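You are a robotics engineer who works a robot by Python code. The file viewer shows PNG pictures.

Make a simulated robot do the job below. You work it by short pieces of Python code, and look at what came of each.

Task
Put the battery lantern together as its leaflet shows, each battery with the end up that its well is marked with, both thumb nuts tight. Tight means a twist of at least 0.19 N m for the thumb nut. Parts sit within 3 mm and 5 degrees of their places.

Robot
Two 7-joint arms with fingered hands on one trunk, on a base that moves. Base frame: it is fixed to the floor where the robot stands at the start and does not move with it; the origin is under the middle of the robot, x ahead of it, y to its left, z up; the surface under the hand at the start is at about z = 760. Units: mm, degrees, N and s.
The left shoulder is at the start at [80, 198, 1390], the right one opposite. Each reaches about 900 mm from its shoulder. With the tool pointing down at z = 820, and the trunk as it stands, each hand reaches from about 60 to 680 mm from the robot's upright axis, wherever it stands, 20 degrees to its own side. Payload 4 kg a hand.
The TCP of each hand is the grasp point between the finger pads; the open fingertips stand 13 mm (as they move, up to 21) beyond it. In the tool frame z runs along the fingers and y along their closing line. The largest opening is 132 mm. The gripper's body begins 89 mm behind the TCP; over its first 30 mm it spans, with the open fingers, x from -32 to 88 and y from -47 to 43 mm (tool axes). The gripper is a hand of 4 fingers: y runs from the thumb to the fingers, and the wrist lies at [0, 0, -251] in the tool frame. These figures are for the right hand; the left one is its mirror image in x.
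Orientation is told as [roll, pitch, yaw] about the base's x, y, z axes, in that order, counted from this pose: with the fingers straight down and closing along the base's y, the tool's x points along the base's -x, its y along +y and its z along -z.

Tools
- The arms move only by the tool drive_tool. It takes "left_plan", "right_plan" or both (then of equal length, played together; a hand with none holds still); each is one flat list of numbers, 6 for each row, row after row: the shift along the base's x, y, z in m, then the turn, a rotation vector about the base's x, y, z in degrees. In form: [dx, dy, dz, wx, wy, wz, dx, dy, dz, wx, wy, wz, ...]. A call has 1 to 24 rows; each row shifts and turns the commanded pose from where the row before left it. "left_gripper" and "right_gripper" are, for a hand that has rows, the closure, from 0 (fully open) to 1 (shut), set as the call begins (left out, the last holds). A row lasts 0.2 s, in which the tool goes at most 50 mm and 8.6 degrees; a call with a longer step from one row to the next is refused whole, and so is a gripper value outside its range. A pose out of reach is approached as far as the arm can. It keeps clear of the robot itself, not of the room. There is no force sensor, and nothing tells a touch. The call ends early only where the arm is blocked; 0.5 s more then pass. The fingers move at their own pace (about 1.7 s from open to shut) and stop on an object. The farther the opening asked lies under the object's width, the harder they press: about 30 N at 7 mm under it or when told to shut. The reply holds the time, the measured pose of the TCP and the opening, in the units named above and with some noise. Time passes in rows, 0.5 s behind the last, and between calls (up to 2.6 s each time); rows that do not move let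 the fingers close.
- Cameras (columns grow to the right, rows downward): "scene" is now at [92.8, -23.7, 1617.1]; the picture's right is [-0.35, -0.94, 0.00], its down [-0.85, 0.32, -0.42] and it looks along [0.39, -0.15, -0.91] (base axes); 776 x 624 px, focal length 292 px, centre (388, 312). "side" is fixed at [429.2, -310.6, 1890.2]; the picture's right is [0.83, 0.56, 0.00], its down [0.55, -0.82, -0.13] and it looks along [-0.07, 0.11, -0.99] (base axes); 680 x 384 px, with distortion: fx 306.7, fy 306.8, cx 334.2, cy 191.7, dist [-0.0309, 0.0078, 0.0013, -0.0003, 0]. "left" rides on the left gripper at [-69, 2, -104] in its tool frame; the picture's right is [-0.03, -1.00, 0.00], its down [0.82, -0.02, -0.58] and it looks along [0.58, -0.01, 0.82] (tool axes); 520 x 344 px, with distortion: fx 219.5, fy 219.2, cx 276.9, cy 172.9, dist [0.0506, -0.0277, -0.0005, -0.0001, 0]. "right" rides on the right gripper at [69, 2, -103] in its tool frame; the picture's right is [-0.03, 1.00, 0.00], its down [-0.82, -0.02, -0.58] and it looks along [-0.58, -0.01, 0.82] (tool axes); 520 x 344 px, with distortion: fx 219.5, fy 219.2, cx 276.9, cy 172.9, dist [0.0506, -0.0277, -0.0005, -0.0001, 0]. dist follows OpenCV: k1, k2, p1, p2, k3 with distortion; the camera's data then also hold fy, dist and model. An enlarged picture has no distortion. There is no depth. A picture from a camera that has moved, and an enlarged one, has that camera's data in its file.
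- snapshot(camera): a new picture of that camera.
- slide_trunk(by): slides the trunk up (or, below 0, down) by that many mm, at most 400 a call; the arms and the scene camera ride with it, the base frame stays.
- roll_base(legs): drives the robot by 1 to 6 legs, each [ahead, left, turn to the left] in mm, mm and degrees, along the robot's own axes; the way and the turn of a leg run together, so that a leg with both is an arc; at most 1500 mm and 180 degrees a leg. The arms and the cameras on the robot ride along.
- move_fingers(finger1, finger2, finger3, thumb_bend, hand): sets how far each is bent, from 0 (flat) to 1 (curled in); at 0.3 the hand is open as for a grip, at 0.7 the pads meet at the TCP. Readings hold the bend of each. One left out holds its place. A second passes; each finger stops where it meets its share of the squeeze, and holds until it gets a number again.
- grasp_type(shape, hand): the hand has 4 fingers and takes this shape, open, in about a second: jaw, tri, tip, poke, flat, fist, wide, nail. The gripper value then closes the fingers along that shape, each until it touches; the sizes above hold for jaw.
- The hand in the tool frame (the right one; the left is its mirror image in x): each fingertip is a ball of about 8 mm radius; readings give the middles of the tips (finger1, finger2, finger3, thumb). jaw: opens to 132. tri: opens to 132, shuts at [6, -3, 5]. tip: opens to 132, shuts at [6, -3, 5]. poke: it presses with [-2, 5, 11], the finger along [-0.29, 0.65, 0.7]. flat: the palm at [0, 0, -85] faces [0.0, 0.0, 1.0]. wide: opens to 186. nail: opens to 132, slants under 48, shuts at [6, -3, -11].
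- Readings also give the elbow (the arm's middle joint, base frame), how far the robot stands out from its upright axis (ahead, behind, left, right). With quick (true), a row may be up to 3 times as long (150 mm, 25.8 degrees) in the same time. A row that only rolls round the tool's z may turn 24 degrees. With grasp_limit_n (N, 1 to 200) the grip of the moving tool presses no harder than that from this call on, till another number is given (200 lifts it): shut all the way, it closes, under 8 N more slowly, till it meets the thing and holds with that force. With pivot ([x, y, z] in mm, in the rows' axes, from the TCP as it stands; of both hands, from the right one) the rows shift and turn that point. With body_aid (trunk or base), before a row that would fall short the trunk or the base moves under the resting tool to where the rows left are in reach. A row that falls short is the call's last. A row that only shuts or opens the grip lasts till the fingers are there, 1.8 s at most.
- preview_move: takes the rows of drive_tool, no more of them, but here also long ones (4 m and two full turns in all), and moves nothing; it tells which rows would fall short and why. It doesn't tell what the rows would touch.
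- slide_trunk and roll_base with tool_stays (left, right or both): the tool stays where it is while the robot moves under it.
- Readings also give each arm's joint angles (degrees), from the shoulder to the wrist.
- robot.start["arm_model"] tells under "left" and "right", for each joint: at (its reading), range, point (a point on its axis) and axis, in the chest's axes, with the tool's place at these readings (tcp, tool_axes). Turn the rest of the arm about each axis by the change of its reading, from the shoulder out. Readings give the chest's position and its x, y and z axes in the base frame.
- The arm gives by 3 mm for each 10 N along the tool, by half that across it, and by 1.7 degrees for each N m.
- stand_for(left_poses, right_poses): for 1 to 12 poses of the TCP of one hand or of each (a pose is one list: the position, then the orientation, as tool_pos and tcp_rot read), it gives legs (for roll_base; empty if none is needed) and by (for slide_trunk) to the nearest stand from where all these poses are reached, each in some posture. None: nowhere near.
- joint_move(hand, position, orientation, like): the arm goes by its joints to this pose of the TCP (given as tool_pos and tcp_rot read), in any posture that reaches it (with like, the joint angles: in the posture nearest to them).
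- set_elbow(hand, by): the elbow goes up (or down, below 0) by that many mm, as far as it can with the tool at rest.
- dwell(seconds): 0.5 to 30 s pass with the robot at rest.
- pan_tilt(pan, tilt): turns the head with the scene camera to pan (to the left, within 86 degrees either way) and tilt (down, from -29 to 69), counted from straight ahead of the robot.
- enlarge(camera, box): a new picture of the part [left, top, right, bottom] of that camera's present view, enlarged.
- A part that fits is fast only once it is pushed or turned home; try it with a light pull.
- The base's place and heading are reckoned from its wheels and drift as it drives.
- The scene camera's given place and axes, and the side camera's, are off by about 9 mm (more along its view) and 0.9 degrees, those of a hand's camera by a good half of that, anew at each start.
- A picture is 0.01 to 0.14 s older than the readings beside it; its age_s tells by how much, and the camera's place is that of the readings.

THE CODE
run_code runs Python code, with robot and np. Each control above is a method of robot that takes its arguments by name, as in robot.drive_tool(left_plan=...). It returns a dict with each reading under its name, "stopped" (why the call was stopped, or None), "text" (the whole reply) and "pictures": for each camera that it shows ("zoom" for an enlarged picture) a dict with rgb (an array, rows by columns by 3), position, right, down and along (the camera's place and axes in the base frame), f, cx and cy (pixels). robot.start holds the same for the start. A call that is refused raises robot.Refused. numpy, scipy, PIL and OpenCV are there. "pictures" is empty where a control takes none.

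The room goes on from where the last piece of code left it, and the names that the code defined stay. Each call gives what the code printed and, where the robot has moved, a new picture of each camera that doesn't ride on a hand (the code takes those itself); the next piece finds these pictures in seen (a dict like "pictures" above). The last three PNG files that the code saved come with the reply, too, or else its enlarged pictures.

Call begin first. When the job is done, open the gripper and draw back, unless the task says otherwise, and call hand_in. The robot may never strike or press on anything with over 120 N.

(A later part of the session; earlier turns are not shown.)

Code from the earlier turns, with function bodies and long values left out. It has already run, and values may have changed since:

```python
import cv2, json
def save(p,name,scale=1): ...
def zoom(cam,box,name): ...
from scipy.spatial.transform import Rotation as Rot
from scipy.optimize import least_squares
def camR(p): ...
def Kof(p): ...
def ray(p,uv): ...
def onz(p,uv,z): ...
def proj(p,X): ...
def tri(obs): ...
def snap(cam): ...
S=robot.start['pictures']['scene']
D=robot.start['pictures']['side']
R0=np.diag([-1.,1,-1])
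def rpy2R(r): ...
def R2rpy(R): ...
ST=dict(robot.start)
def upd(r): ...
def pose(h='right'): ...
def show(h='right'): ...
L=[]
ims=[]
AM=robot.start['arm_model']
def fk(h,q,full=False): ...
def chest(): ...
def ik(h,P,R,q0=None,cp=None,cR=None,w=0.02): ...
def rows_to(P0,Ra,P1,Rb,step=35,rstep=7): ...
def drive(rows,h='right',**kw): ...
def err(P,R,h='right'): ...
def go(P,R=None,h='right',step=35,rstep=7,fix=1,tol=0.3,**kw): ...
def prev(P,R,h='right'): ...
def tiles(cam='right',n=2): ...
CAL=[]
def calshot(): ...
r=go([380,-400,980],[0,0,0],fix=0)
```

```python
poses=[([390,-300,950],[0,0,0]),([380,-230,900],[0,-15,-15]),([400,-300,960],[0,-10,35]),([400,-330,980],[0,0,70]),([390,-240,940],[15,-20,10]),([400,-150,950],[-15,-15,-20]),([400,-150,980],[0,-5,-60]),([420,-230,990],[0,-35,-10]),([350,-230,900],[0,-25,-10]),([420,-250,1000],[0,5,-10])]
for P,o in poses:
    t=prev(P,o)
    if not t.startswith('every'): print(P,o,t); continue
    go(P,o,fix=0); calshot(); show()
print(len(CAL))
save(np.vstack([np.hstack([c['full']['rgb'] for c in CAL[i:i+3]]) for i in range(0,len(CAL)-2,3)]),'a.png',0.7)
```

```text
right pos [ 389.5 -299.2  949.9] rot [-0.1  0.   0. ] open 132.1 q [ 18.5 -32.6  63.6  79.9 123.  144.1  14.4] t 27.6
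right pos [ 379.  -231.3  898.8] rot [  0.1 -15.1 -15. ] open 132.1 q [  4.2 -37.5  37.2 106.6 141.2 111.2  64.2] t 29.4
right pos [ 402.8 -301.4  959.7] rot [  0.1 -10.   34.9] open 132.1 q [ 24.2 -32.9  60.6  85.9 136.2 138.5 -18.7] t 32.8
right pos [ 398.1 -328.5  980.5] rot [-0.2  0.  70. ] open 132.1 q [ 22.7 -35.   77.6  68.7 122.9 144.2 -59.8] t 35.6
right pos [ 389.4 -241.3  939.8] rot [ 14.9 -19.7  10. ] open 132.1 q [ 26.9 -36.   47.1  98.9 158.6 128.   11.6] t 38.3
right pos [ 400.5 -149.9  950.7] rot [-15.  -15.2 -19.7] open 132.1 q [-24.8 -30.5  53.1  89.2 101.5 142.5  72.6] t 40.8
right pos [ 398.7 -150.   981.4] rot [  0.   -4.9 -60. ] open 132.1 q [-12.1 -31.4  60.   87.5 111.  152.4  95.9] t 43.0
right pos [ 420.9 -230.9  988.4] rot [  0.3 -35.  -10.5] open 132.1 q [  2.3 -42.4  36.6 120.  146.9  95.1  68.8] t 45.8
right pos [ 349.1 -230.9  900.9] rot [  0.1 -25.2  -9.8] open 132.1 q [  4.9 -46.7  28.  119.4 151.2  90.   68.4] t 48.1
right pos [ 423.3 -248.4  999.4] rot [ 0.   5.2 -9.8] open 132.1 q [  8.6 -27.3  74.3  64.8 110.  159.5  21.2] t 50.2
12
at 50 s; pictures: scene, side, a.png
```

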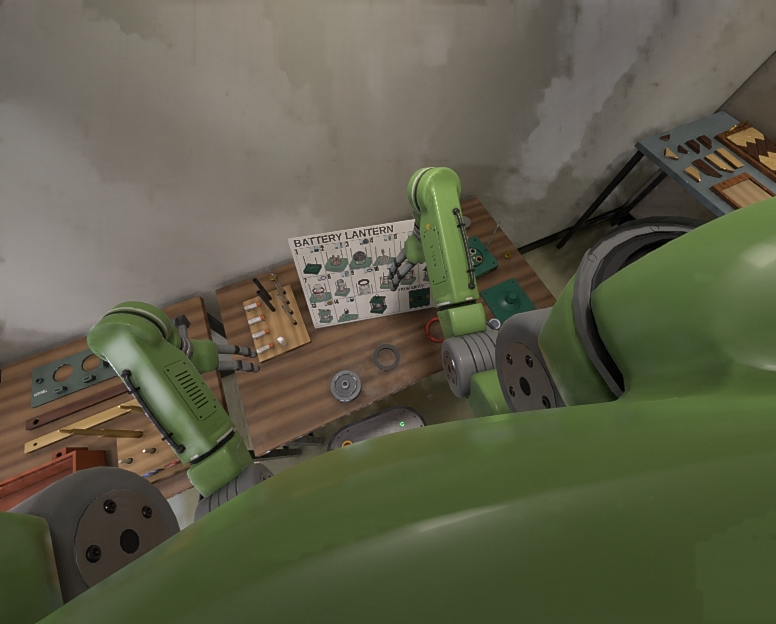

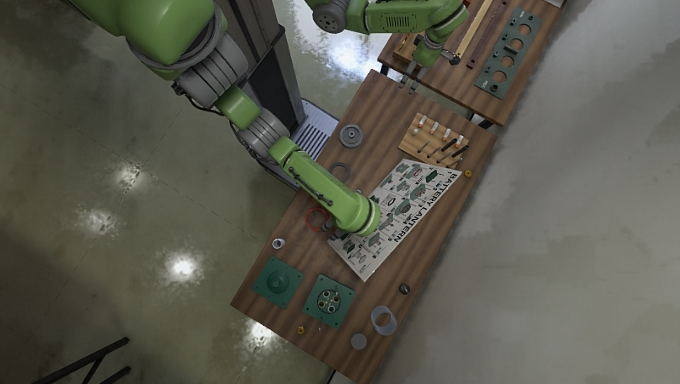

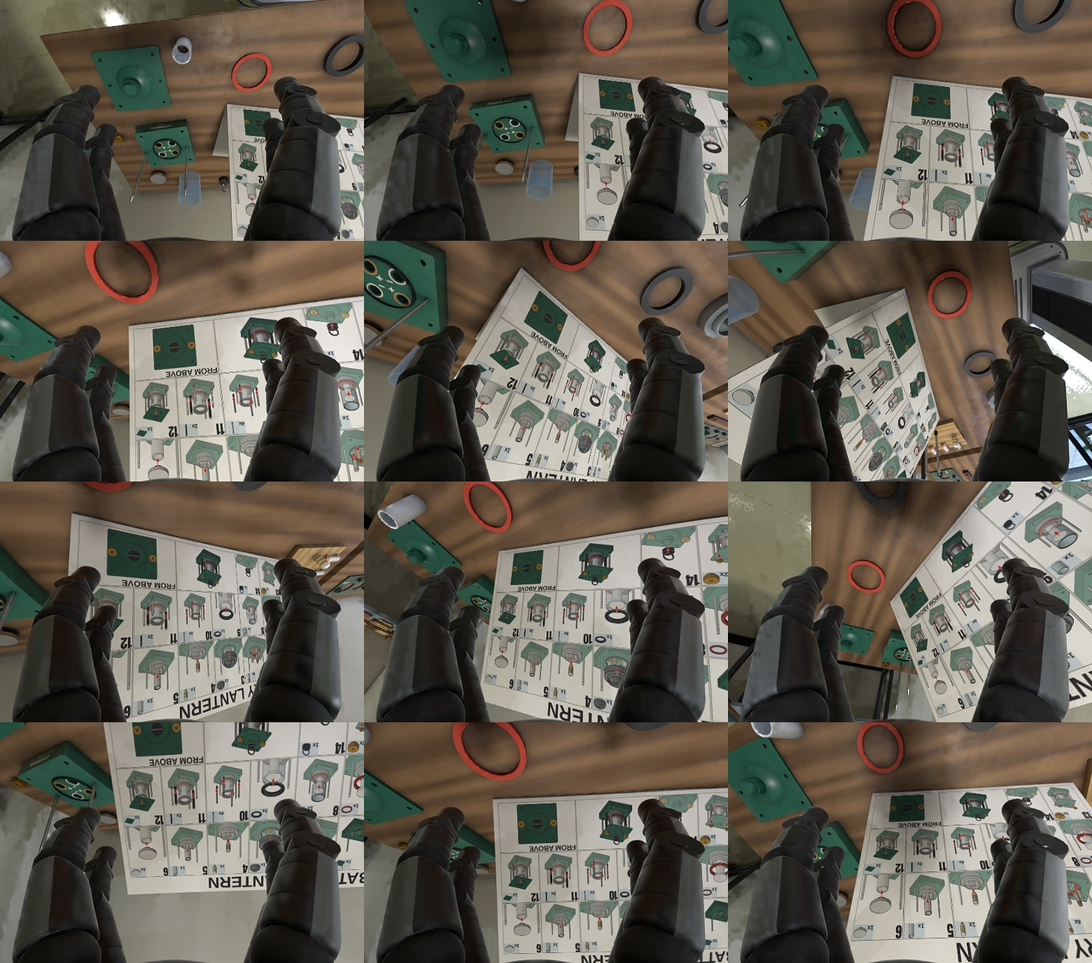

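```python
def mosaic(ts,f=650):
    W=int(f*2.42);H=int(f*1.58);cx=f*1.26;cy=f*0.79
    out=np.zeros((H,W,3),np.uint8)
    for t in ts:
        s=t['f']/f
        M=np.array([[s,0,(0.5-cx)*s+t['cx']-0.5],[0,s,(0.5-cy)*s+t['cy']-0.5]])
        w=cv2.warpAffine(t['rgb'],M,(W,H),flags=cv2.INTER_LINEAR|cv2.WARP_INVERSE_MAP,borderMode=cv2.BORDER_REPLICATE)
        m=cv2.warpAffine(np.ones(t['rgb'].shape[:2],np.uint8),M,(W,H),flags=cv2.INTER_NEAREST|cv2.WARP_INVERSE_MAP)
        out[m>0]=w[m>0]
    p={k:ts[0][k] for k in ('position','right','down','along')}
    p.update(rgb=out,f=f,cx=cx-0.5,cy=cy-0.5)   # opencv pixel convention
    return p
for c in CAL: c['m']=mosaic(c['t'])
Ts=np.array([c['R'].T@(c['m']['position']-c['P']) for c in CAL]);print(Ts.mean(0),Ts.std(0))
Rc0=Rot.from_matrix([c['R'].T@camR(c['m']) for c in CAL]).mean().as_matrix();tc0=Ts.mean(0);print(Rc0.round(4).tolist())
BL=np.array([497,72,760.]);BR=np.array([428,-350,760.]);TL=np.array([645,47,1010.])
ex=(BR-BL)/np.linalg.norm(BR-BL);ey=BL-TL;ey-=ex*(ey@ex);ey/=np.linalg.norm(ey)
def rect(p,O,ex,ey,W,H,res):
    u,v=np.meshgrid(np.arange(int(W/res)),np.arange(int(H/res)))
    X=O+u[...,None]*res*ex+v[...,None]*res*ey
    c=(X-p['position'])@camR(p)
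    mx=(c[...,0]/c[...,2]*p['f']+p['cx']).astype(np.float32);my=(c[...,1]/c[...,2]*p['f']+p['cy']).astype(np.float32)
    mx[c[...,2]<1]=-10
    return cv2.remap(p['rgb'],mx,my,cv2.INTER_CUBIC),mx,my
sift=cv2.SIFT_create(4000)
O=TL-15*ex-15*ey
for c in CAL:
    im,mx,my=rect(c['m'],O,ex,ey,460,330,0.35)
    g=cv2.cvtColor(im,cv2.COLOR_RGB2GRAY)
    mask=(cv2.blur(g,(45,45))>85).astype(np.uint8)
    kp,de=sift.detectAndCompute(g,mask)
    pts=np.array([k.pt for k in kp])
    X=O+pts[:,:1]*0.35*ex+pts[:,1:]*0.35*ey
    c['kp']=pts;c['de']=de;c['uv']=proj(c['m'],X);c['rect']=im
bf=cv2.BFMatcher()
pairs=[]
for i in range(len(CAL)):
    for j in range(i+1,len(CAL)):
        a,b=CAL[i],CAL[j]
        ms=[m for m,n in bf.knnMatch(a['de'],b['de'],k=2) if m.distance<0.7*n.distance]
        ms=[m for m in ms if np.linalg.norm(a['kp'][m.queryIdx]-b['kp'][m.trainIdx])<80]
        if len(ms)<20: continue
        A=np.array([a['kp'][m.queryIdx] for m in ms]);B=np.array([b['kp'][m.trainIdx] for m in ms])
        Hh,inl=cv2.findHomography(A,B,cv2.RANSAC,1.2)
        ms=[m for m,k in zip(ms,inl.ravel()) if k]
        if len(ms)<20: continue
        if len(ms)>80: ms=[ms[k] for k in np.random.permutation(len(ms))[:80]]
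        pairs.append((i,j,np.array([a['uv'][m.queryIdx] for m in ms]),np.array([b['uv'][m.trainIdx] for m in ms])))
print(len(pairs),sum(len(p[2]) for p in pairs))
n0=np.cross(ex,ey)
def nrm(p,uv): return np.c_[(uv[:,0]-p['cx'])/p['f'],(uv[:,1]-p['cy'])/p['f'],np.ones(len(uv))]
def resid(x,perview):
    Rc=Rc0@Rot.from_rotvec(x[:3],degrees=True).as_matrix();tc=tc0+x[3:6]
    n=n0+x[6]*ex/100+x[7]*ey/100;n/=np.linalg.norm(n);d=n@(O+230*ex+160*ey)+x[8]
    cams=[]
    for k,c in enumerate(CAL):
        R=c['R'];P=c['P']
        if perview:
            R=Rot.from_rotvec(x[10+6*k:13+6*k],degrees=True).as_matrix()@R;P=P+x[13+6*k:16+6*k]
        cams.append((R@Rc,P+R@tc))
    out=[];sf=np.array([1+x[9]/100,1+x[9]/100,1])
    for i,j,A,B in pairs:
        Ra,Pa=cams[i];Rb,Pb=cams[j]
        v=(nrm(CAL[i]['m'],A)*sf)@Ra.T;X=Pa+v*((d-n@Pa)/(v@n))[:,None]
        cc=(X-Pb)@Rb;out.append(((cc[:,:2]/cc[:,2:]-(nrm(CAL[j]['m'],B)*sf)[:,:2])*650).ravel())
    if perview:
        y=x[10:].reshape(-1,6);out.append((y[:,:3]/0.05).ravel());out.append((y[:,3:]/0.15).ravel())
    return np.concatenate(out)
s=least_squares(resid,np.zeros(10),args=(False,),loss='soft_l1');print(s.x.round(2).tolist(),np.sqrt(np.mean(s.fun**2)))
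s2=least_squares(resid,np.r_[s.x,np.zeros(6*len(CAL))],args=(True,));print(s2.x[:10].round(2).tolist(),np.sqrt(np.mean(s2.fun**2)))
print(np.array2string(s2.x[10:].reshape(-1,6),precision=2))
save(CAL[10]['rect'],'a.png')
```

```text
[  69.1    0.7 -103.8] [1.4 1.3 0.7]
[[-0.0255, -0.8161, -0.5774], [0.9997, -0.0209, -0.0147], [-0.0001, -0.5776, 0.8163]]
66 5206
[-0.15, -0.26, 0.85, -1.13, 7.2, 3.16, -0.01, -1.52, -12.74, 0.19] 2.4723051716773026
[-0.11, -0.25, 0.82, -0.9, 7.42, 1.73, 0.2, -1.61, -12.75, 0.03] 0.33926551254429593
[[-0.    0.02 -0.06  0.67  0.79  0.17]
 [ 0.    0.03 -0.05 -0.26 -0.77 -0.54]
 [ 0.08  0.08 -0.07 -0.23 -1.53 -0.69]
 [-0.03 -0.1   0.01  0.38  0.02  0.19]
 [-0.03  0.04 -0.01 -0.49  0.67  0.06]
 [ 0.03  0.02 -0.01  0.14 -0.5   0.15]
 [-0.01  0.03 -0.01  0.21 -0.33  0.2 ]
 [-0.03 -0.04  0.02 -0.64  0.23  0.57]
 [-0.    0.06  0.13  0.14  0.34 -1.15]
 [ 0.03  0.02  0.09 -0.42  0.47  0.85]
 [-0.12 -0.06  0.    0.63  0.97  0.11]
 [-0.02 -0.   -0.05 -0.14 -0.35  0.08]]
at 50 s; pictures: a.png
```

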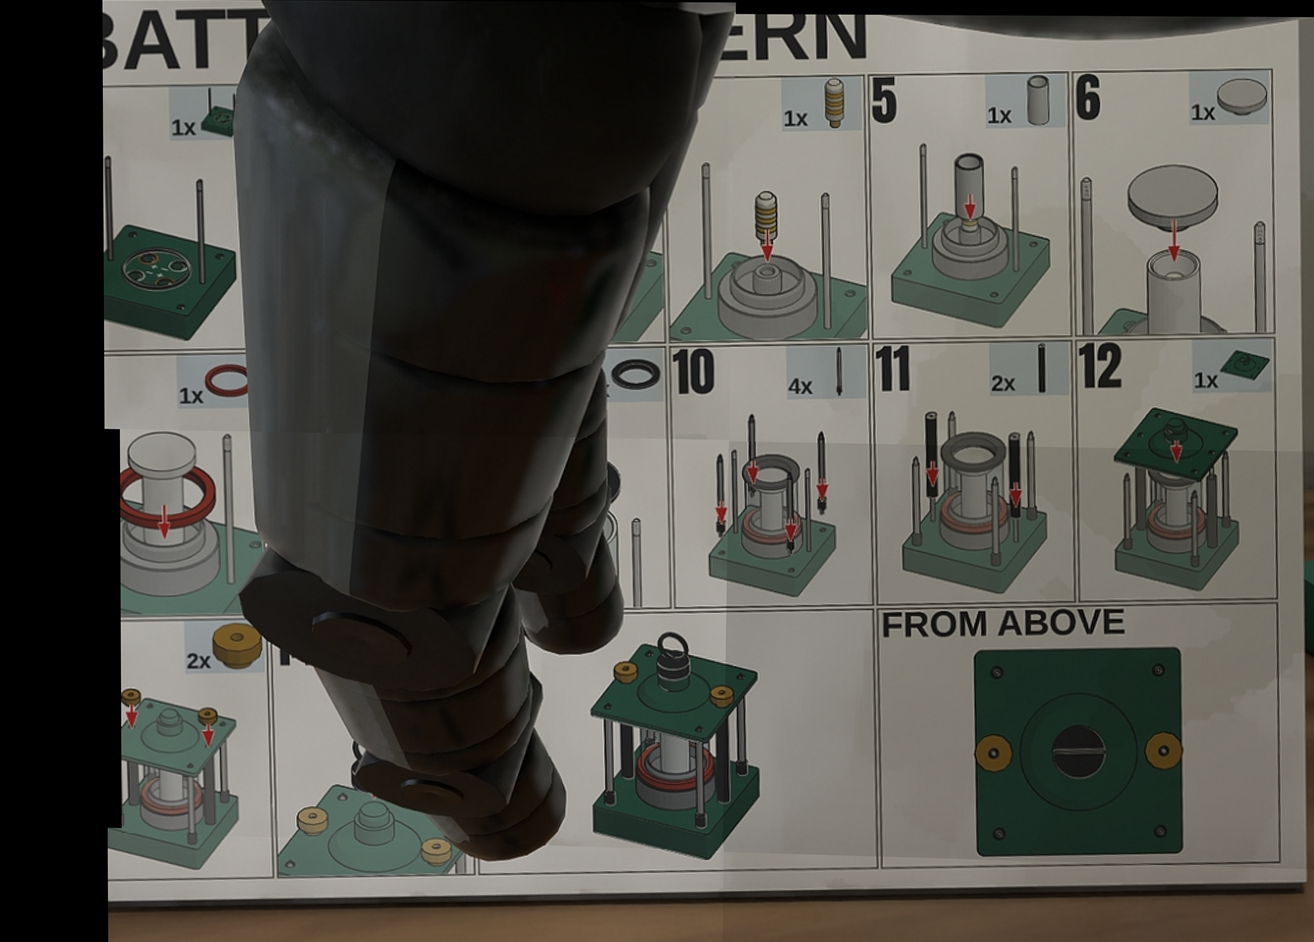

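```python
for c in CAL:
    Rg=camR(c['m']);U,_,Vt=np.linalg.svd(Rg);Rg=U@Vt
    c['Pr']=c['P'];c['Rr']=c['R']
    Rt=Rg@Rc0.T;Pt=c['m']['position']-Rt@tc0
    print(np.array2string(Pt-c['Pr'],precision=2),np.array2string(Rot.from_matrix(Rt@c['Rr'].T).as_rotvec(degrees=True),precision=2),c['Pr'],c['full']['position']-c['m']['position'])
    c['Pg']=Pt;c['Rg']=Rt
for c in CAL: c['P']=c['Pg'];c['R']=c['Rg']
s=least_squares(resid,np.zeros(10),args=(False,),loss='soft_l1');print(s.x.round(2).tolist(),np.sqrt(np.mean(s.fun**2)))
s3=least_squares(resid,np.r_[s.x,np.zeros(6*len(CAL))],args=(True,));print(s3.x[:10].round(2).tolist(),np.sqrt(np.mean(s3.fun**2)))
print(np.array2string(s3.x[10:].reshape(-1,6),precision=2))
for c in CAL: c['P']=c['Pr'];c['R']=c['Rr']
```

```text
[ 0.63  1.06 -0.18] [ 0.02 -0.04  0.04] [ 293.5 -436.1 1001.1] [0. 0. 0.]
[-0.81 -1.05 -0.87] [ 0.1   0.04 -0.08] [ 380.7 -398.3  981.2] [0. 0. 0.]
[-0.34 -2.82 -0.12] [ 0.14 -0.    0.03] [ 389.5 -299.2  949.9] [0. 0. 0.]
[ 1.57 -0.08  0.59] [-0.05 -0.14 -0.02] [ 379.  -231.3  898.8] [0. 0. 0.]
[-2.07 -0.52  0.09] [-0.04 -0.06  0.05] [ 402.8 -301.4  959.7] [0. 0. 0.]
[-2.51 -2.72  0.08] [-0.08  0.04 -0.02] [ 398.1 -328.5  980.5] [0. 0. 0.]
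[0.71 0.22 1.31] [ 0.03 -0.03  0.01] [ 389.4 -241.3  939.8] [0. 0. 0.]
[-0.64 -1.55  0.53] [-0.07 -0.03 -0.14] [ 400.5 -149.9  950.7] [0. 0. 0.]
[ 2.15 -0.75 -1.45] [0.06 0.05 0.12] [ 398.7 -150.   981.4] [0. 0. 0.]
[-0.04 -0.51  0.79] [0.05 0.13 0.05] [ 420.9 -230.9  988.4] [0. 0. 0.]
[0.65 0.76 1.48] [-0.21 -0.03 -0.05] [ 349.1 -230.9  900.9] [0. 0. 0.]
[-0.22 -0.1  -0.64] [ 0.01 -0.01 -0.08] [ 423.3 -248.4  999.4] [0. 0. 0.]
[-0.21, -0.26, 0.85, -1.56, 4.91, -0.54, 0.29, -2.17, -14.26, -0.22] 1.937446803314526
[-0.15, -0.25, 0.88, -1.46, 5.2, 0.18, 0.22, -1.67, -13.8, -0.07] 0.3094133641187513
[[ 0.01  0.06 -0.06 -0.02 -0.06  0.1 ]
 [-0.05 -0.03  0.06  0.06  0.27  0.13]
 [-0.01  0.06 -0.05 -0.28  0.87 -0.56]
 [ 0.02  0.04  0.01 -0.51 -0.41 -0.06]
 [ 0.    0.05 -0.06  0.06  0.39  0.06]
 [ 0.11 -0.09  0.01  0.32  0.08  0.14]
 [-0.04  0.05 -0.   -0.91 -0.72 -0.29]
 [ 0.05  0.    0.14  0.65  0.36 -0.2 ]
 [-0.06 -0.03 -0.01 -0.28 -0.36  0.27]
 [-0.03 -0.07 -0.01  0.51  0.35  0.33]
 [ 0.08  0.04 -0.03  0.72 -0.07 -0.74]
 [ 0.01  0.01  0.04 -0.32 -0.69  0.82]]
at 50 s; pictures: none, as the robot has not moved
```

```python
for c in CAL:
    c['P']=(c['Pr']+c['Pg'])/2;c['R']=Rot.from_matrix([c['Rr'],c['Rg']]).mean().as_matrix()
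s3=least_squares(resid,s3.x,args=(True,));print(s3.x[:10].round(2).tolist(),np.sqrt(np.mean(s3.fun**2)))
print(np.array2string(s3.x[10:].reshape(-1,6).std(0),precision=2))
RC={'right':Rc0@Rot.from_rotvec(s3.x[:3],degrees=True).as_matrix()};TC={'right':tc0+s3.x[3:6]}
U,_,Vt=np.linalg.svd(RC['right']);RC['right']=U@Vt
RC0={'right':Rc0};TC0={'right':tc0};print(TC)
def toolpose_from(p,h='right'):
    U,_,Vt=np.linalg.svd(camR(p));Rt=U@Vt@RC0[h].T;return p['position']-Rt@TC0[h],Rt
def est(h='right',p=None):
    if p is None:p=snap(h)
    Pg,Rg=toolpose_from(p,h);Pr,Rr=pose(h)
    return (Pg+Pr)/2,Rot.from_matrix([Rg,Rr]).mean().as_matrix()
def setcam(p,P,R,h='right'):
    q=dict(p);M=R@RC[h];q.update(position=P+R@TC[h],right=M[:,0],down=M[:,1],along=M[:,2],P=P,R=R);return q
def look(h='right',n=3,f=650):
    m=mosaic(tiles(h,n),f);P,R=est(h,m);return setcam(m,P,R,h)
CMD={}
CMD['right']=est()
def mv(P,R=None,h='right',step=35,rstep=7,**kw):
    p,Rr=CMD[h]
    if R is None:R=Rr
    elif np.array(R).shape==(3,):R=rpy2R(R)
    P=np.array(P,float)
    r=drive(rows_to(p,Rr,P,R,step,rstep),h,**kw)
    CMD[h]=(P,R)
    e,w=err(P,R,h)
    if r['stopped'] or np.linalg.norm(e)>10 or np.linalg.norm(w)>3:
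        show(h);print(r['text'][:200]);CMD[h]=pose(h);raise RuntimeError('stopped/far '+str(r['stopped'])+str(e)+str(w))
    return r
def dev(h='right'):
    P,R=est(h);return np.r_[P-CMD[h][0],Rot.from_matrix(R@CMD[h][1].T).as_rotvec(degrees=True)]
mv([400,-500,1020],[0,0,0]);print(np.array2string(dev(),precision=2))
print(prev([500,-530,1000],[0,0,-10]))
mv([500,-530,1000],[0,0,-10]);upd(robot.dwell(seconds=0.5));print(np.array2string(dev(),precision=2));show()
V1=look();save(V1,'a.png')
```

```text
[-0.13, -0.25, 0.85, -1.18, 6.31, 0.95, 0.21, -1.64, -13.28, -0.02] 0.28204837414795386
[0.03 0.03 0.04 0.28 0.37 0.34]
{'right': array([  67.9,    7. , -102.9])}
[-2.11  0.96  1.61  0.04 -0.11 -0.28]
every row is in reach
right fingertips at the last pose, as now bent (base frame): [[495.0, -455.0, 994.0], [531.0, -461.0, 994.0], [505.0, -607.0, 994.0], [470.0, -601.0, 994.0]]
[-1.55  0.81  0.04  0.08  0.13  0.14]
right pos [ 497.9 -528.7  999.9] rot [ 0.   0.2 -9.9] open 132.1 q [ 38.5  21.1  43.   40.2 132.  131.6  13.4] t 54.7
at 55 s; pictures: scene, side, a.png
```

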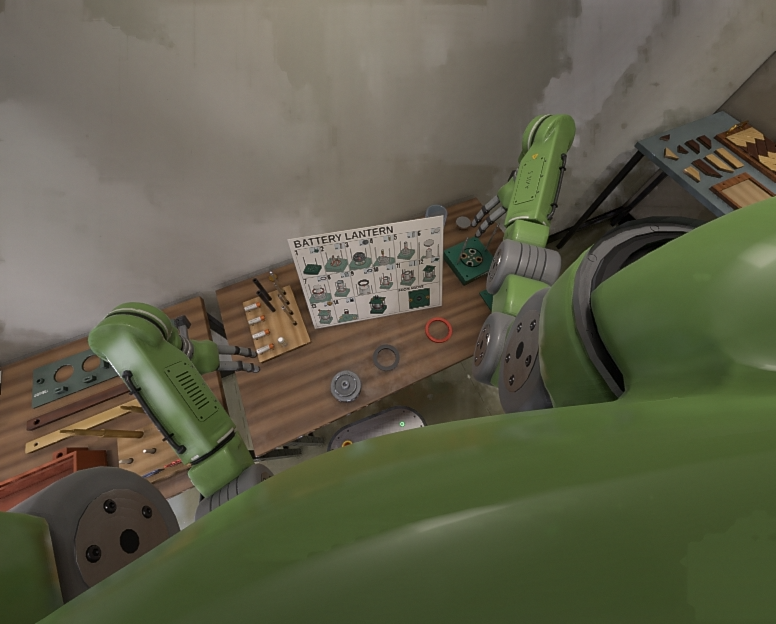

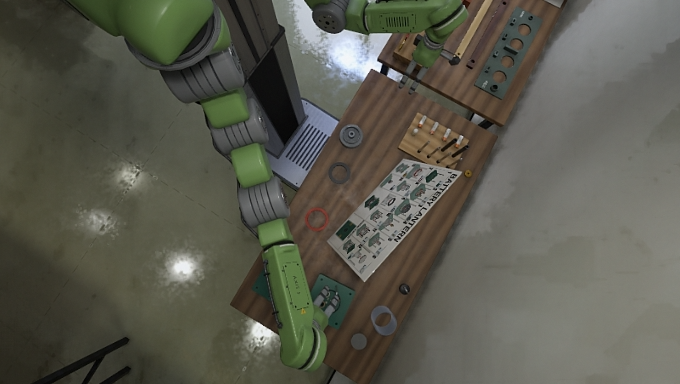

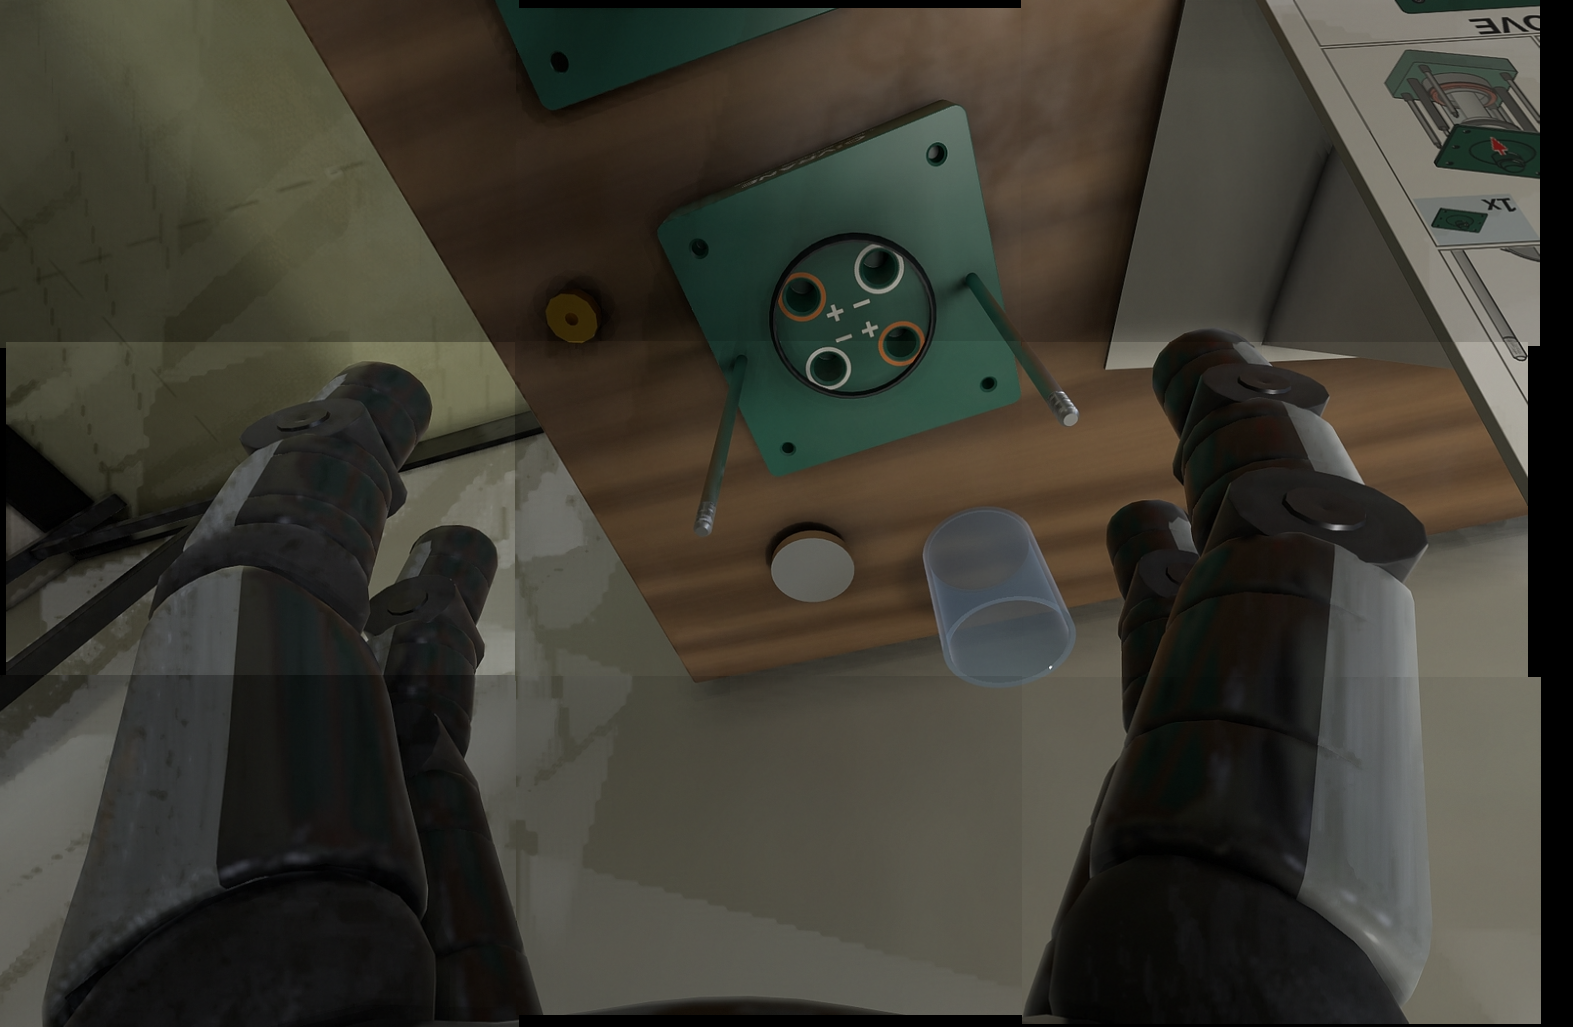

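```python
mv([440,-610,1000],[10,0,15]);upd(robot.dwell(seconds=0.5));print(np.array2string(dev(),precision=2));V2=look()
mv([400,-520,930],[0,-15,-5]);upd(robot.dwell(seconds=0.5));print(np.array2string(dev(),precision=2));V3=look()
for c in CAL: c['v']=setcam(c['m'],c['P'],c['R'])
def ortho(p,c,size=200,res=0.4,grid=20,gain=1.5):
    c=np.array(c,float)
    im,_,_=rect(p,c+np.array([size/2,size/2,0]),np.array([0,-1.,0]),np.array([-1.,0,0]),size,size,res)
    im=np.clip(im.astype(float)*gain,0,255).astype(np.uint8)
    if grid:
        for x in np.arange(np.ceil((c[0]-size/2)/grid)*grid,c[0]+size/2,grid):
            v=int(round((c[0]+size/2-x)/res));cv2.line(im,(0,v),(8,v),(255,255,0),1);cv2.putText(im,'%d'%x,(10,v+4),0,0.35,(255,255,0),1)
            for y in np.arange(np.ceil((c[1]-size/2)/grid)*grid,c[1]+size/2,grid):
                u=int(round((c[1]+size/2-y)/res));cv2.circle(im,(u,v),1,(255,255,0),-1)
        for y in np.arange(np.ceil((c[1]-size/2)/grid)*grid,c[1]+size/2,grid):
            u=int(round((c[1]+size/2-y)/res));cv2.line(im,(u,0),(u,8),(255,255,0),1);cv2.putText(im,'%d'%y,(u-14,20),0,0.35,(255,255,0),1)
    return im
def zsweep(ps,c,size,zs,res=0.3):
    out=[]
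    for z in zs:
        g=[cv2.cvtColor(ortho(p,[c[0],c[1],z],size,res,0),cv2.COLOR_RGB2GRAY).astype(np.float32) for p in ps]
        g=[a-cv2.GaussianBlur(a,(0,0),6) for a in g];g=[(a-a.mean())/a.std() for a in g]
        out.append(np.mean([np.mean(g[i]*g[j]) for i in range(len(g)) for j in range(i)]))
    k=int(np.argmax(out));return zs[k],out[k]
zb,sc=zsweep([V1,V2,V3,CAL[1]['v']],[548,-510],60,np.arange(780,815,0.5));print(zb,sc)
save(np.hstack([ortho(p,[548,-510,zb],200,0.4) for p in (V1,V2,V3)]),'a.png')
save(np.hstack([V2['rgb'][:700,450:1150],V3['rgb'][:700,450:1150]]),'b.png')
```

```text
[-1.42 -0.65  1.84 -0.07 -0.01  0.04]
[-1.03  0.39  2.26 -0.18 -0.04 -0.09]
796.5 0.6059441
at 59 s; pictures: scene, side, a.png, b.png
```

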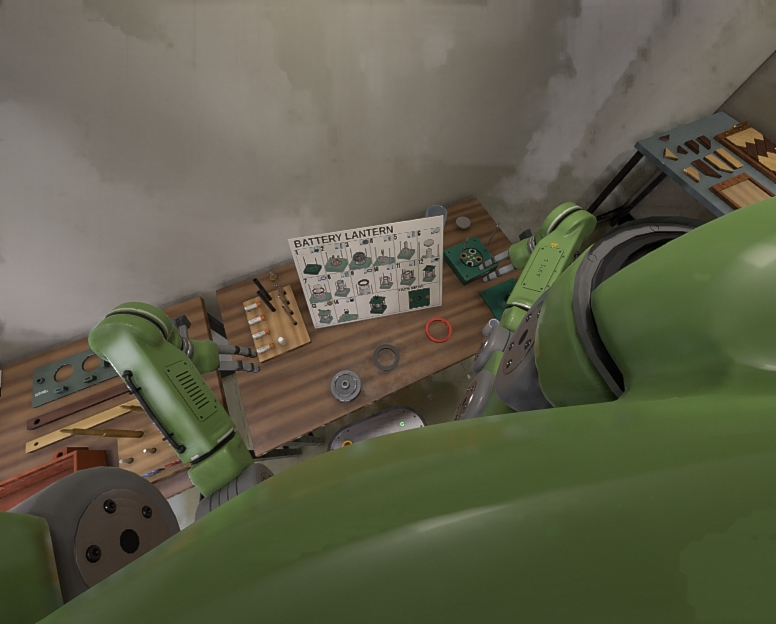

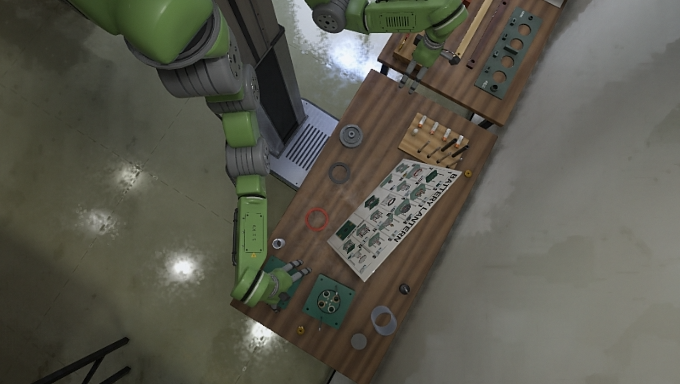

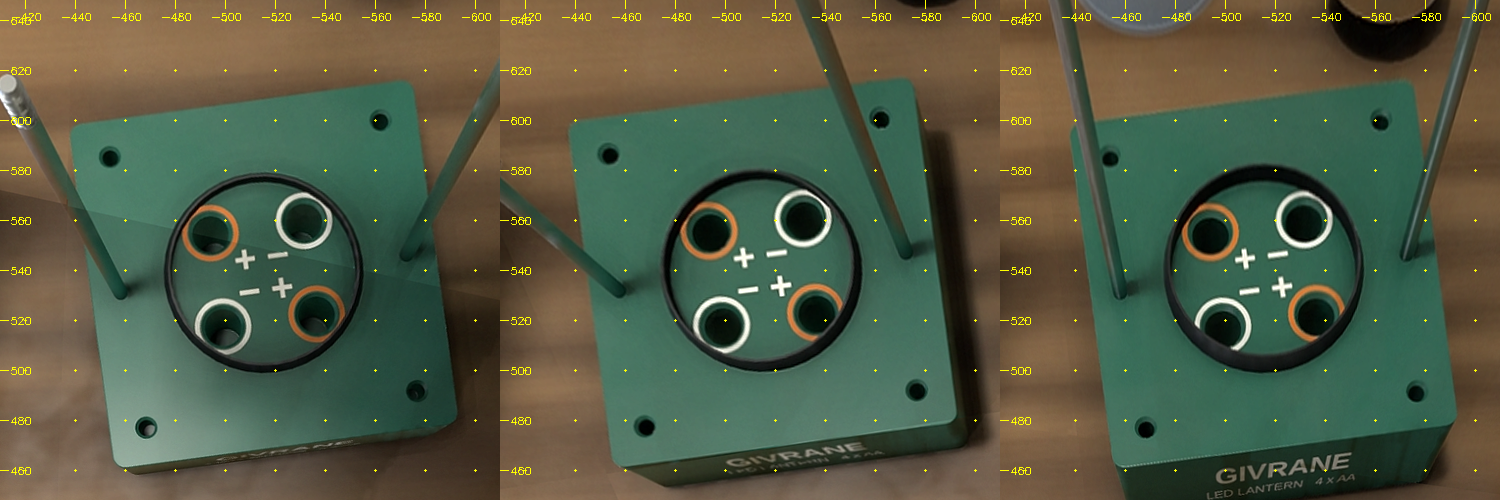

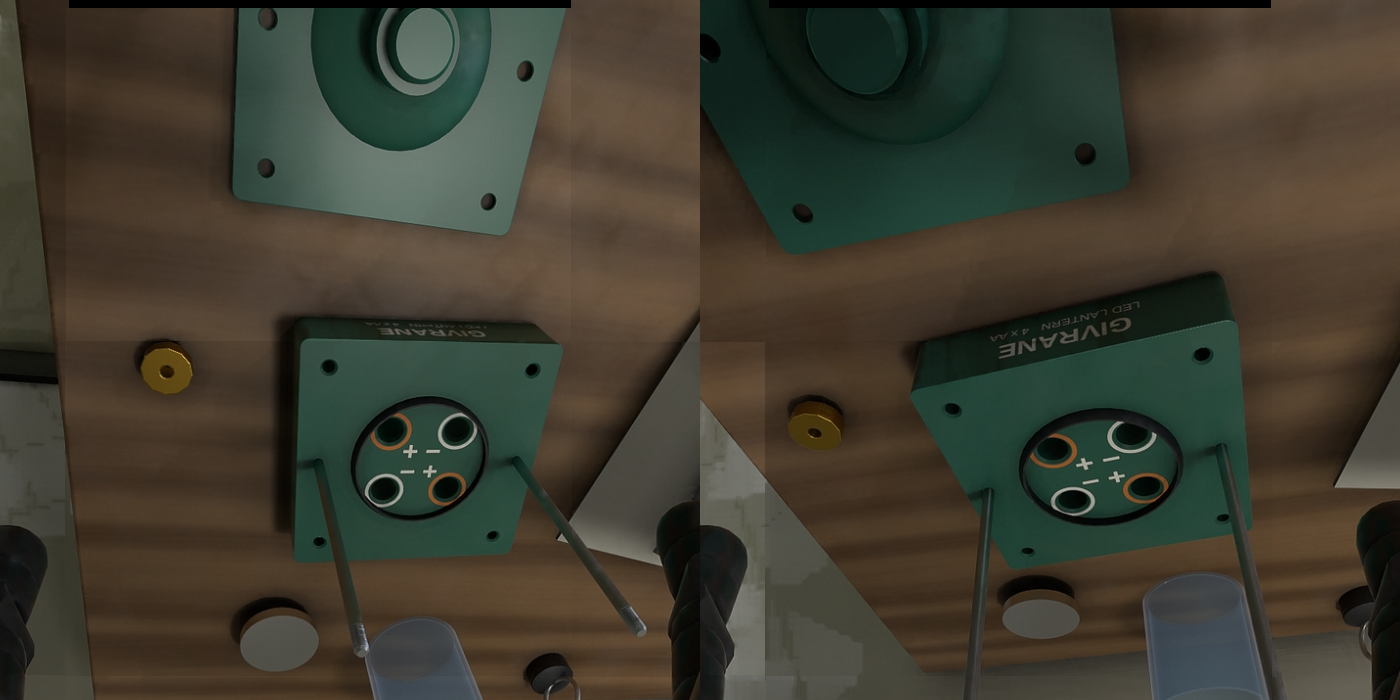

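```python
CMD['right']=(CMD['right'][0]+np.array([-1.4,0.4,1.4]),CMD['right'][1])
o2=np.array([450,0]);o3=np.array([450-700,0])
def T(name,*obs):
    X,res=tri(list(obs));print(name,X,res);return X
T('rodR tip',(V1,(704,528)),(V2,o2+(361,653)))
T('rodL tip',(V1,(1070,419)),(V2,o2+(641,631)))
T('nut top',(V1,(571,319)),(V2,o2+(167,372)),(V3,o3+(815,433)))
T('disc top',(V1,(812,570)),(V2,o2+(279,643)),(V3,o3+(1041,613)))
T('lid holeBR',(V1,(560,62)),(V2,o2+(266,168)),(V3,o3+(803,213)))
T('lid holeBL',(V2,o2+(488,201)),(V3,o3+(1085,154)))
T('base corner bottom',(V2,o2+(538,324)),(V3,o3+(1220,273)),(V1,(948,100)))
print(zsweep([CAL[0]['v'],CAL[1]['v'],CAL[2]['v'],CAL[4]['v'],CAL[5]['v']],[345,-300],110,np.arange(750,780,0.5)))
def crop(p,X,half=100,scale=2,gain=1.4):
    u,v=proj(p,X);u=int(u);v=int(v)
    im=cv2.getRectSubPix(p['rgb'],(2*half,2*half),(u-0.5,v-0.5))
    im=np.clip(im.astype(float)*gain,0,255).astype(np.uint8)
    return cv2.resize(im,None,fx=scale,fy=scale,interpolation=cv2.INTER_CUBIC)
def zm(X,rad,h='right',gain=1.3):
    # enlarged picture around world point X with radius rad (mm)
    s=snap(h);P,R=est(h,s);s=setcam(s,P,R,h)
    u,v=proj(s,X);d=(np.array(X)-s['position'])@s['along'];hh=max(rad/d*s['f'],344/12)
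    hw=hh*520/344
    u=np.clip(u,hw,520-hw) if hw<260 else 260;v=np.clip(v,hh,344-hh) if hh<172 else 172
    z=robot.enlarge(camera=h,box=[max(0,u-hw),max(0,v-hh),min(520,u+hw),min(344,v+hh)])['pictures']['zoom']
    z=setcam(z,P,R,h);z['cx']-=0.5;z['cy']-=0.5
    return z
def G(p,gain=1.4,sc=1):
    im=p['rgb'] if isinstance(p,dict) else p
    im=(255*np.clip(im/255.*gain,0,1)**0.85).astype(np.uint8)
    return im if sc==1 else cv2.resize(im,None,fx=sc,fy=sc,interpolation=cv2.INTER_CUBIC)
def grid(ims,nc):
    H=max(i.shape[0] for i in ims);W=max(i.shape[1] for i in ims)
    ims=[np.pad(i,((0,H-i.shape[0]),(0,W-i.shape[1]),(0,0))) for i in ims]
    while len(ims)%nc: ims.append(np.zeros_like(ims[0]))
    return np.vstack([np.hstack(ims[i:i+nc]) for i in range(0,len(ims),nc)])
save(grid([G(zm([539,-515,796],30)),G(zm([515,-655,770],20)),G(zm([700,-565,770],30)),G(zm([530,-458,925],15))],2),'a.png')
```

```text
rodR tip [ 546.9 -571.8  937. ] [0.9 0.9]
rodL tip [ 530.4 -458.2  938.5] [0.1 0.1]
nut top [ 514.6 -654.7  776. ] [0.2 0.3 0.2]
disc top [ 703.4 -570.7  776.4] [0.8 1.9 1.4]
lid holeBR [ 413.2 -616.9  765.9] [0.1 0.2 0.1]
lid holeBL [ 406.  -507.5  766.3] [0.1 0.1]
base corner bottom [ 461.8 -456.2  762.8] [0.3 0.2 0.3]
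(np.float64(766.0), np.float32(0.2822193))
at 59 s; pictures: a.png
```

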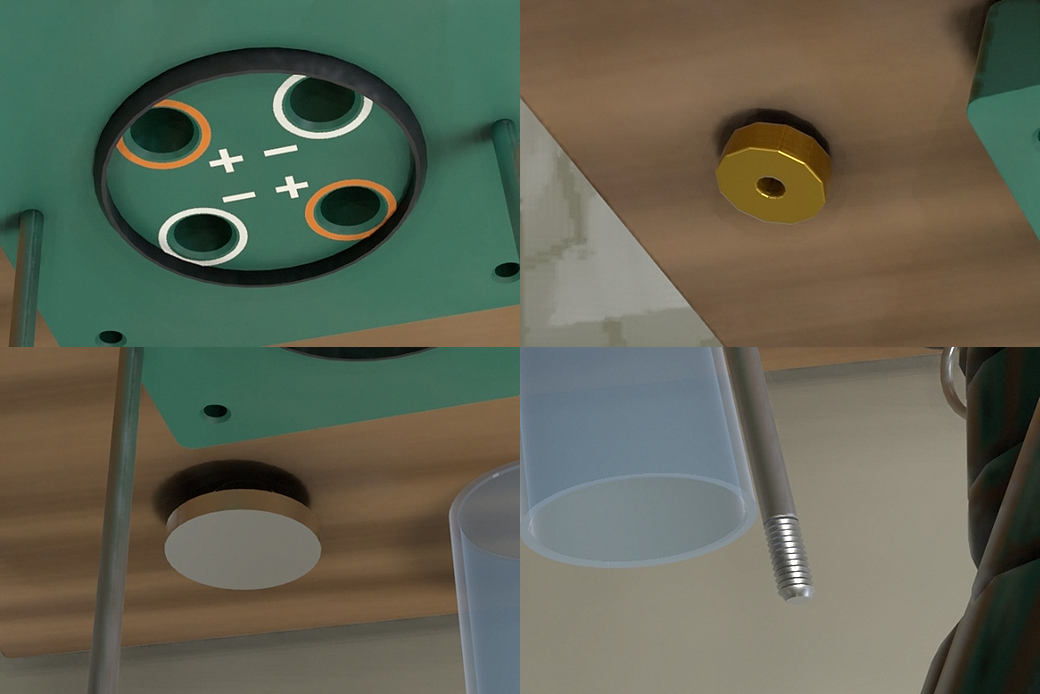

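```python
def Rax(z,x):
    z=np.array(z,float);z/=np.linalg.norm(z);x=np.array(x,float);x-=z*(x@z);x/=np.linalg.norm(x);return np.stack([x,np.cross(z,x),z],1)
def Rh(az,dip=0,up=True):
    a=np.radians(az);d=np.radians(dip)
    return Rax([np.cos(a)*np.cos(d),np.sin(a)*np.cos(d),-np.sin(d)],[0,0,1 if up else -1])
print(ST['chest position'],ST['trunk travel left (down, up)'])
def iks(h,P,R,cp,cR=None,n=8):
    rg=np.array(AM[h]['range']);out=[]
    rs=np.random.RandomState(0)
    for i in range(n):
        q,e=ik(h,P,R,rg[:,0]+(rg[:,1]-rg[:,0])*rs.rand(7),np.array(cp,float),cR if cR is not None else np.eye(3),w=0.003)
        if e<2: out.append(q)
    return out
for cp in ([0,0,1370],[0,0,1200],[-100,-300,1250],[-100,-300,1150]):
  for az in (7,-20):
    print(cp,az)
    for q in iks('right',[539,-515,850],Rh(az),cp,n=6)[:3]: print('  ',q,fk('right',q,True)[2][3]+cp)
```

```text
[1.3, -1.0, 1410.3] [-820.0, 20.0]
[0, 0, 1370] 7
[0, 0, 1370] -20
   [ 46.1  11.4  -7.1  54.1 149.2 -46.7 -42.4] [ 135.5 -255.7 1040.8]
   [ 46.1  19.7 -23.   61.3 149.6 -47.  -42.7] [ 136.4 -256.6 1042.4]
   [ 46.1   0.6  21.4  31.5 153.9 -50.9 -45.9] [ 147.1 -267.7 1060.2]
[0, 0, 1200] 7
   [ 58.9  23.4 -24.   92.  111.3 -77.8  23.6] [ 131.3 -283.7  877.9]
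   [ 58.9  -5.5  38.9  51.5 114.3 -77.9  16.5] [ 134.  -288.2  912.7]
   [ 58.9  12.   -1.4  81.  111.2 -77.8  23.7] [ 131.3 -283.7  877.5]
[0, 0, 1200] -20
   [ 46.   -6.5   5.9  94.5  89.8 -30.5  16.6] [  89.7 -208.1  865.1]
   [ 46.    7.  -20.9 108.3  88.6 -30.6  18. ] [  89.6 -208.   861.9]
   [ 46.  -14.9  23.   83.6  94.1 -30.2  11.6] [  90.2 -208.7  876.7]
[-100, -300, 1250] 7
   [  8.9  -9.3  11.3  81.9 115.3 -19.6 -16.2] [  -6.6 -499.4  917.9]
   [  8.9  -0.9  -5.9  92.  111.2 -19.1 -12.2] [  -8.  -499.2  911.3]
[-100, -300, 1250] -20
   [-11.9 -11.2  21.7  71.7  68.   38.    4.7] [  11.7 -490.3  926.9]
   [-11.9 -27.3  75.5  15.8  42.7  46.8  30.5] [  49.7 -482.2 1016. ]
   [ -11.9    4.3  -10.7   91.4  -88.2  -37.4 -161.2] [   8.2 -491.   911.9]
[-100, -300, 1150] 7
   [   8.9  -11.4   13.3  100.5 -133.2   23.3 -146.8] [ -12.5 -498.5  819. ]
   [  8.9 -17.6  25.3  92.9  62.4 -22.1  40.3] [ -13.4 -498.4  828.6]
   [   8.9  -27.7   45.3   78.6 -116.    19.7 -163.1] [ -14.1 -498.2  852.3]
[-100, -300, 1150] -20
   [-11.9 -23.2  42.5  77.5  91.2  37.8 -22.5] [   2.1 -492.3  849.3]
   [-11.9 -13.6  23.3  91.1 -63.  -38.9 170. ] [   2.9 -492.2  827.5]
   [ -11.9  -33.8   65.8   57.8  -80.9  -37.  -170. ] [   4.3 -491.8  887.3]
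at 59 s; pictures: none, as the robot has not moved
```

```python
mv([400,-400,1100],[0,0,0])
def prevc(P,R,h='right'):
    p,Rr=CMD[h]
    if np.array(R).shape==(3,):R=rpy2R(R)
    rows=rows_to(p,Rr,P,R,1000,90)
    return robot.preview_move(**{h+'_plan':[float(x) for row in rows for x in row]})['text']
RA=Rax([0.55,0.8,0.0],[0.35,0,-1])
print(prevc([470,-30,1170],RA))
show()
```

```text
right hand would fall short: row 1, 2 (row 1: joint 4, 5 at its end (1 is at the shoulder); short by 5.0 mm and 2.0 degrees; another posture of the arm reaches the last pose; with body_aid the robot looks for a place from which the rows are in reach)
right fingertips at the last pose, as now bent (base frame): [[419.0, 8.0, 1126.0], [410.0, 13.0, 1161.0], [527.0, -68.0, 1201.0], [536.0, -73.0, 1167.0]]
right pos [ 399.9 -403.8 1093.8] rot [-0.3 -0.6 -0.3] open 132.1 q [ 32.8 -27.9  96.3  49.9 107.8 161.8 -14.8] t 60.9
at 61 s; pictures: scene, side
```

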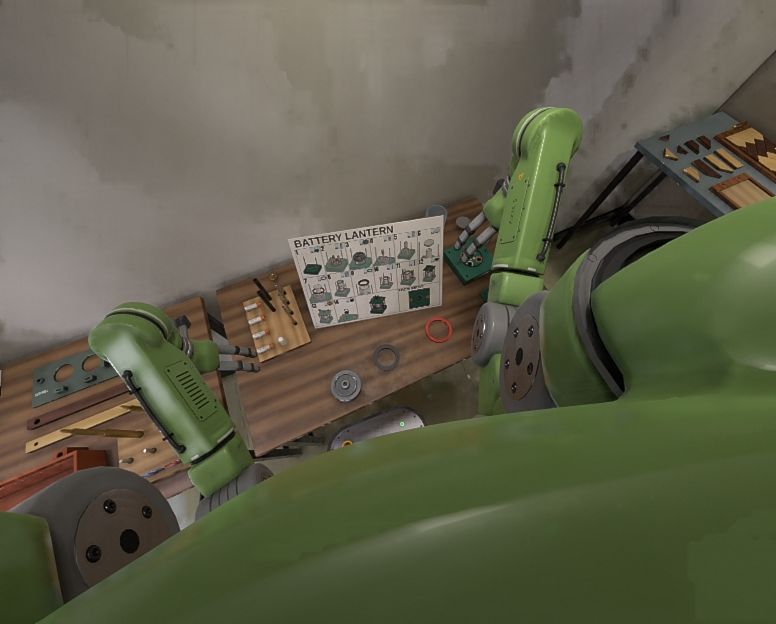

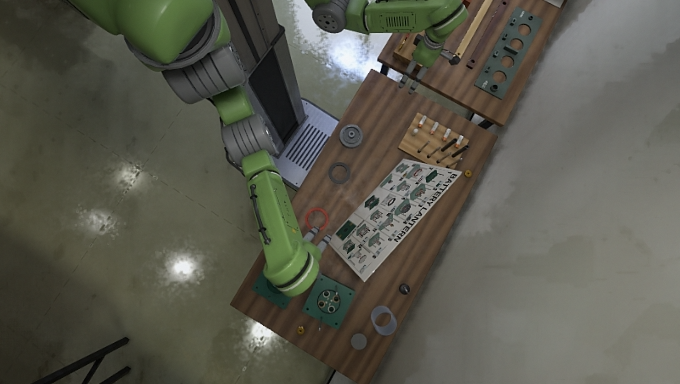

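```python
CMD['right']=est()
def prevw(wps,h='right'):
    p,Rr=CMD[h];rows=[]
    for P,R in wps:
        if R is None:R=Rr
        if np.array(R).shape==(3,):R=rpy2R(R)
        rows+=rows_to(p,Rr,P,R,1000,90);p=np.array(P,float);Rr=R
    t=robot.preview_move(**{h+'_plan':[float(x) for row in rows for x in row]})['text']
    return t.split('\n')[0]
w=[([480,-360,1120],[0,-30,0]),([640,-310,1250],Rh(0,0,False))]
t=prevw(w);print(t)
if t.startswith('every'):
    for P,R in w: mv(P,R)
    show();print(dev())
    drive([[0]*6],right_gripper=0.89);show()
    Dn=snap('side');u,v=proj(Dn,[540,-310,1250])
    za=robot.enlarge(camera='side',box=[u-85,v-70,u+85,v+70])['pictures']['zoom'];save(za,'a.png')
```

```text
right hand would fall short: row 2 (row 2: joint 5 at its end (1 is at the shoulder); short by 128.0 mm and 36.0 degrees; another posture of the arm reaches the last pose; with body_aid the robot looks for a place from which the rows are in reach)
at 61 s; pictures: scene, side
```

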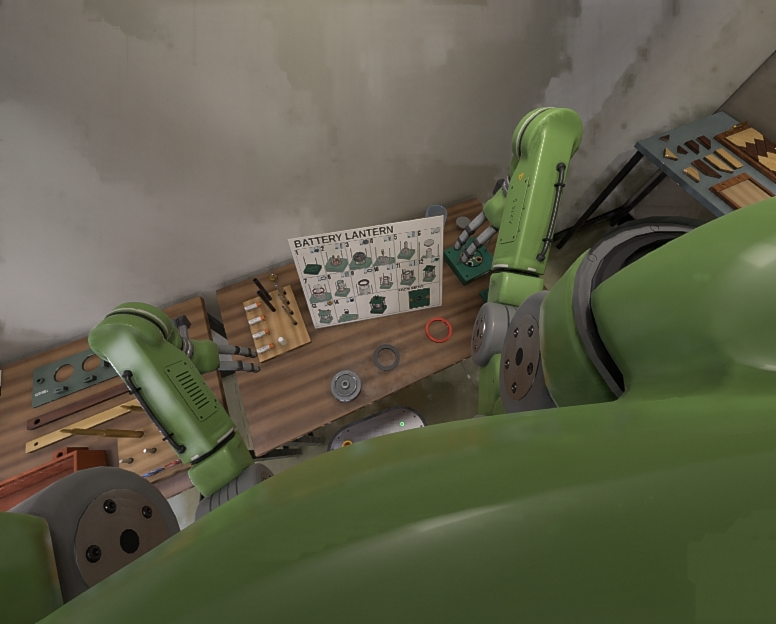

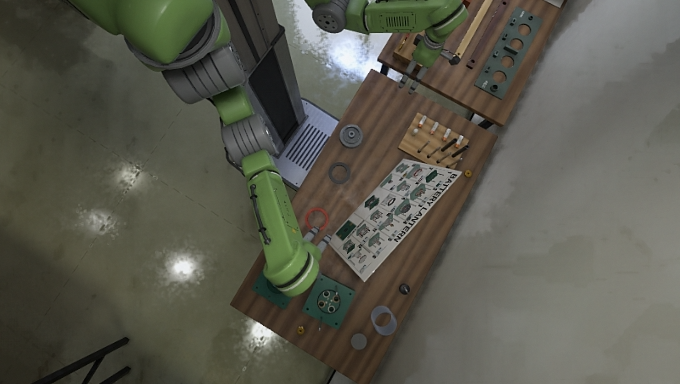

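```python
def rodr(ax,a):
    K=np.array([[0,-ax[2],ax[1]],[ax[2],0,-ax[0]],[-ax[1],ax[0],0]]);return np.eye(3)+np.sin(a)*K+(1-np.cos(a))*K@K
AMn={h:dict(at=np.array(AM[h]['at']),p=np.array(AM[h]['point']),ax=np.array(AM[h]['axis'])/np.linalg.norm(AM[h]['axis'],axis=1,keepdims=True),tcp=np.array(AM[h]['tcp']),R=Rot.from_matrix(np.array(AM[h]['tool_axes']).T).as_matrix()) for h in AM}
def fk(h,q,full=False):
    m=AMn[h];R=np.eye(3);t=np.zeros(3);pts=[]
    for i in range(7):
        p=m['p'][i];pts.append(R@p+t);Ri=rodr(m['ax'][i],np.radians(q[i]-m['at'][i]));t=R@(p-Ri@p)+t;R=R@Ri
    return (R@m['tcp']+t,R@m['R'],np.array(pts)) if full else (R@m['tcp']+t,R@m['R'])
def fkw(h,q):
    cp,cR=chest();P,R=fk(h,q);return cp+cR@P,cR@R
def jpath(q1,h='right',n=10,end=None):
    q0=np.array(ST[h+'_joint angles']);w=[fkw(h,q0+(np.array(q1)-q0)*s) for s in np.linspace(0,1,n+1)[1:]]
    w=[(P,Rot.from_matrix(R).as_matrix()) for P,R in w]
    if end is not None:w[-1]=(np.array(end[0],float),end[1])
    return w
def mvw(wps,h='right',step=35,rstep=7,check=True,**kw):
    if check:
        t=prevw(wps,h)
        if not t.startswith('every'): raise RuntimeError(t)
    p,Rr=CMD[h];rows=[]
    for P,R in wps:
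        if R is None:R=Rr
        if np.array(R).shape==(3,):R=rpy2R(R)
        rows+=rows_to(p,Rr,P,R,step,rstep);p=np.array(P,float);Rr=R
    r=drive(rows,h,**kw);CMD[h]=(p,Rr)
    e,w=err(p,Rr,h)
    if r['stopped'] or np.linalg.norm(e)>6 or np.linalg.norm(w)>2:
        show(h);print(r['text'][:200]);CMD[h]=est(h);raise RuntimeError('stopped/far '+str(r['stopped'])+str(e)+str(w))
    return r
cp,cR=chest()
for az in (0,30):
  for up in (True,False):
    print(az,up,[q.round().tolist() for q in iks('right',[620,-310,1250],Rh(az,0,up),cp,cR,8)][:4])
```

```text
0 True [[21.0, 14.0, -20.0, 138.0, 45.0, -53.0, 81.0], [21.0, -24.0, 47.0, 99.0, 47.0, -44.0, 72.0], [21.0, -11.0, 25.0, 113.0, -161.0, 49.0, -128.0], [21.0, -8.0, 21.0, 116.0, 45.0, -50.0, 79.0]]
0 False [[21.0, -29.0, 56.0, 93.0, -153.0, 42.0, 47.0], [21.0, -6.0, 17.0, 118.0, 45.0, -51.0, -101.0], [21.0, -0.0, 6.0, 124.0, 45.0, -52.0, -99.0], [21.0, 5.0, -3.0, 129.0, 45.0, -53.0, -98.0]]
30 True [[36.0, 9.0, 16.0, 100.0, -128.0, 84.0, -167.0], [36.0, 27.0, -20.0, 119.0, 100.0, -84.0, 63.0], [36.0, -11.0, 54.0, 73.0, 103.0, -82.0, 52.0], [36.0, 13.0, 7.0, 105.0, -129.0, 84.0, -166.0]]
30 False [[36.0, -1.0, 34.0, 88.0, -127.0, 83.0, 10.0], [36.0, 28.0, -21.0, 120.0, -129.0, 84.0, 14.0], [36.0, 13.0, 7.0, 105.0, 100.0, -84.0, -118.0], [36.0, 15.0, 4.0, 107.0, 100.0, -84.0, -117.0]]
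at 61 s; pictures: none, as the robot has not moved
```

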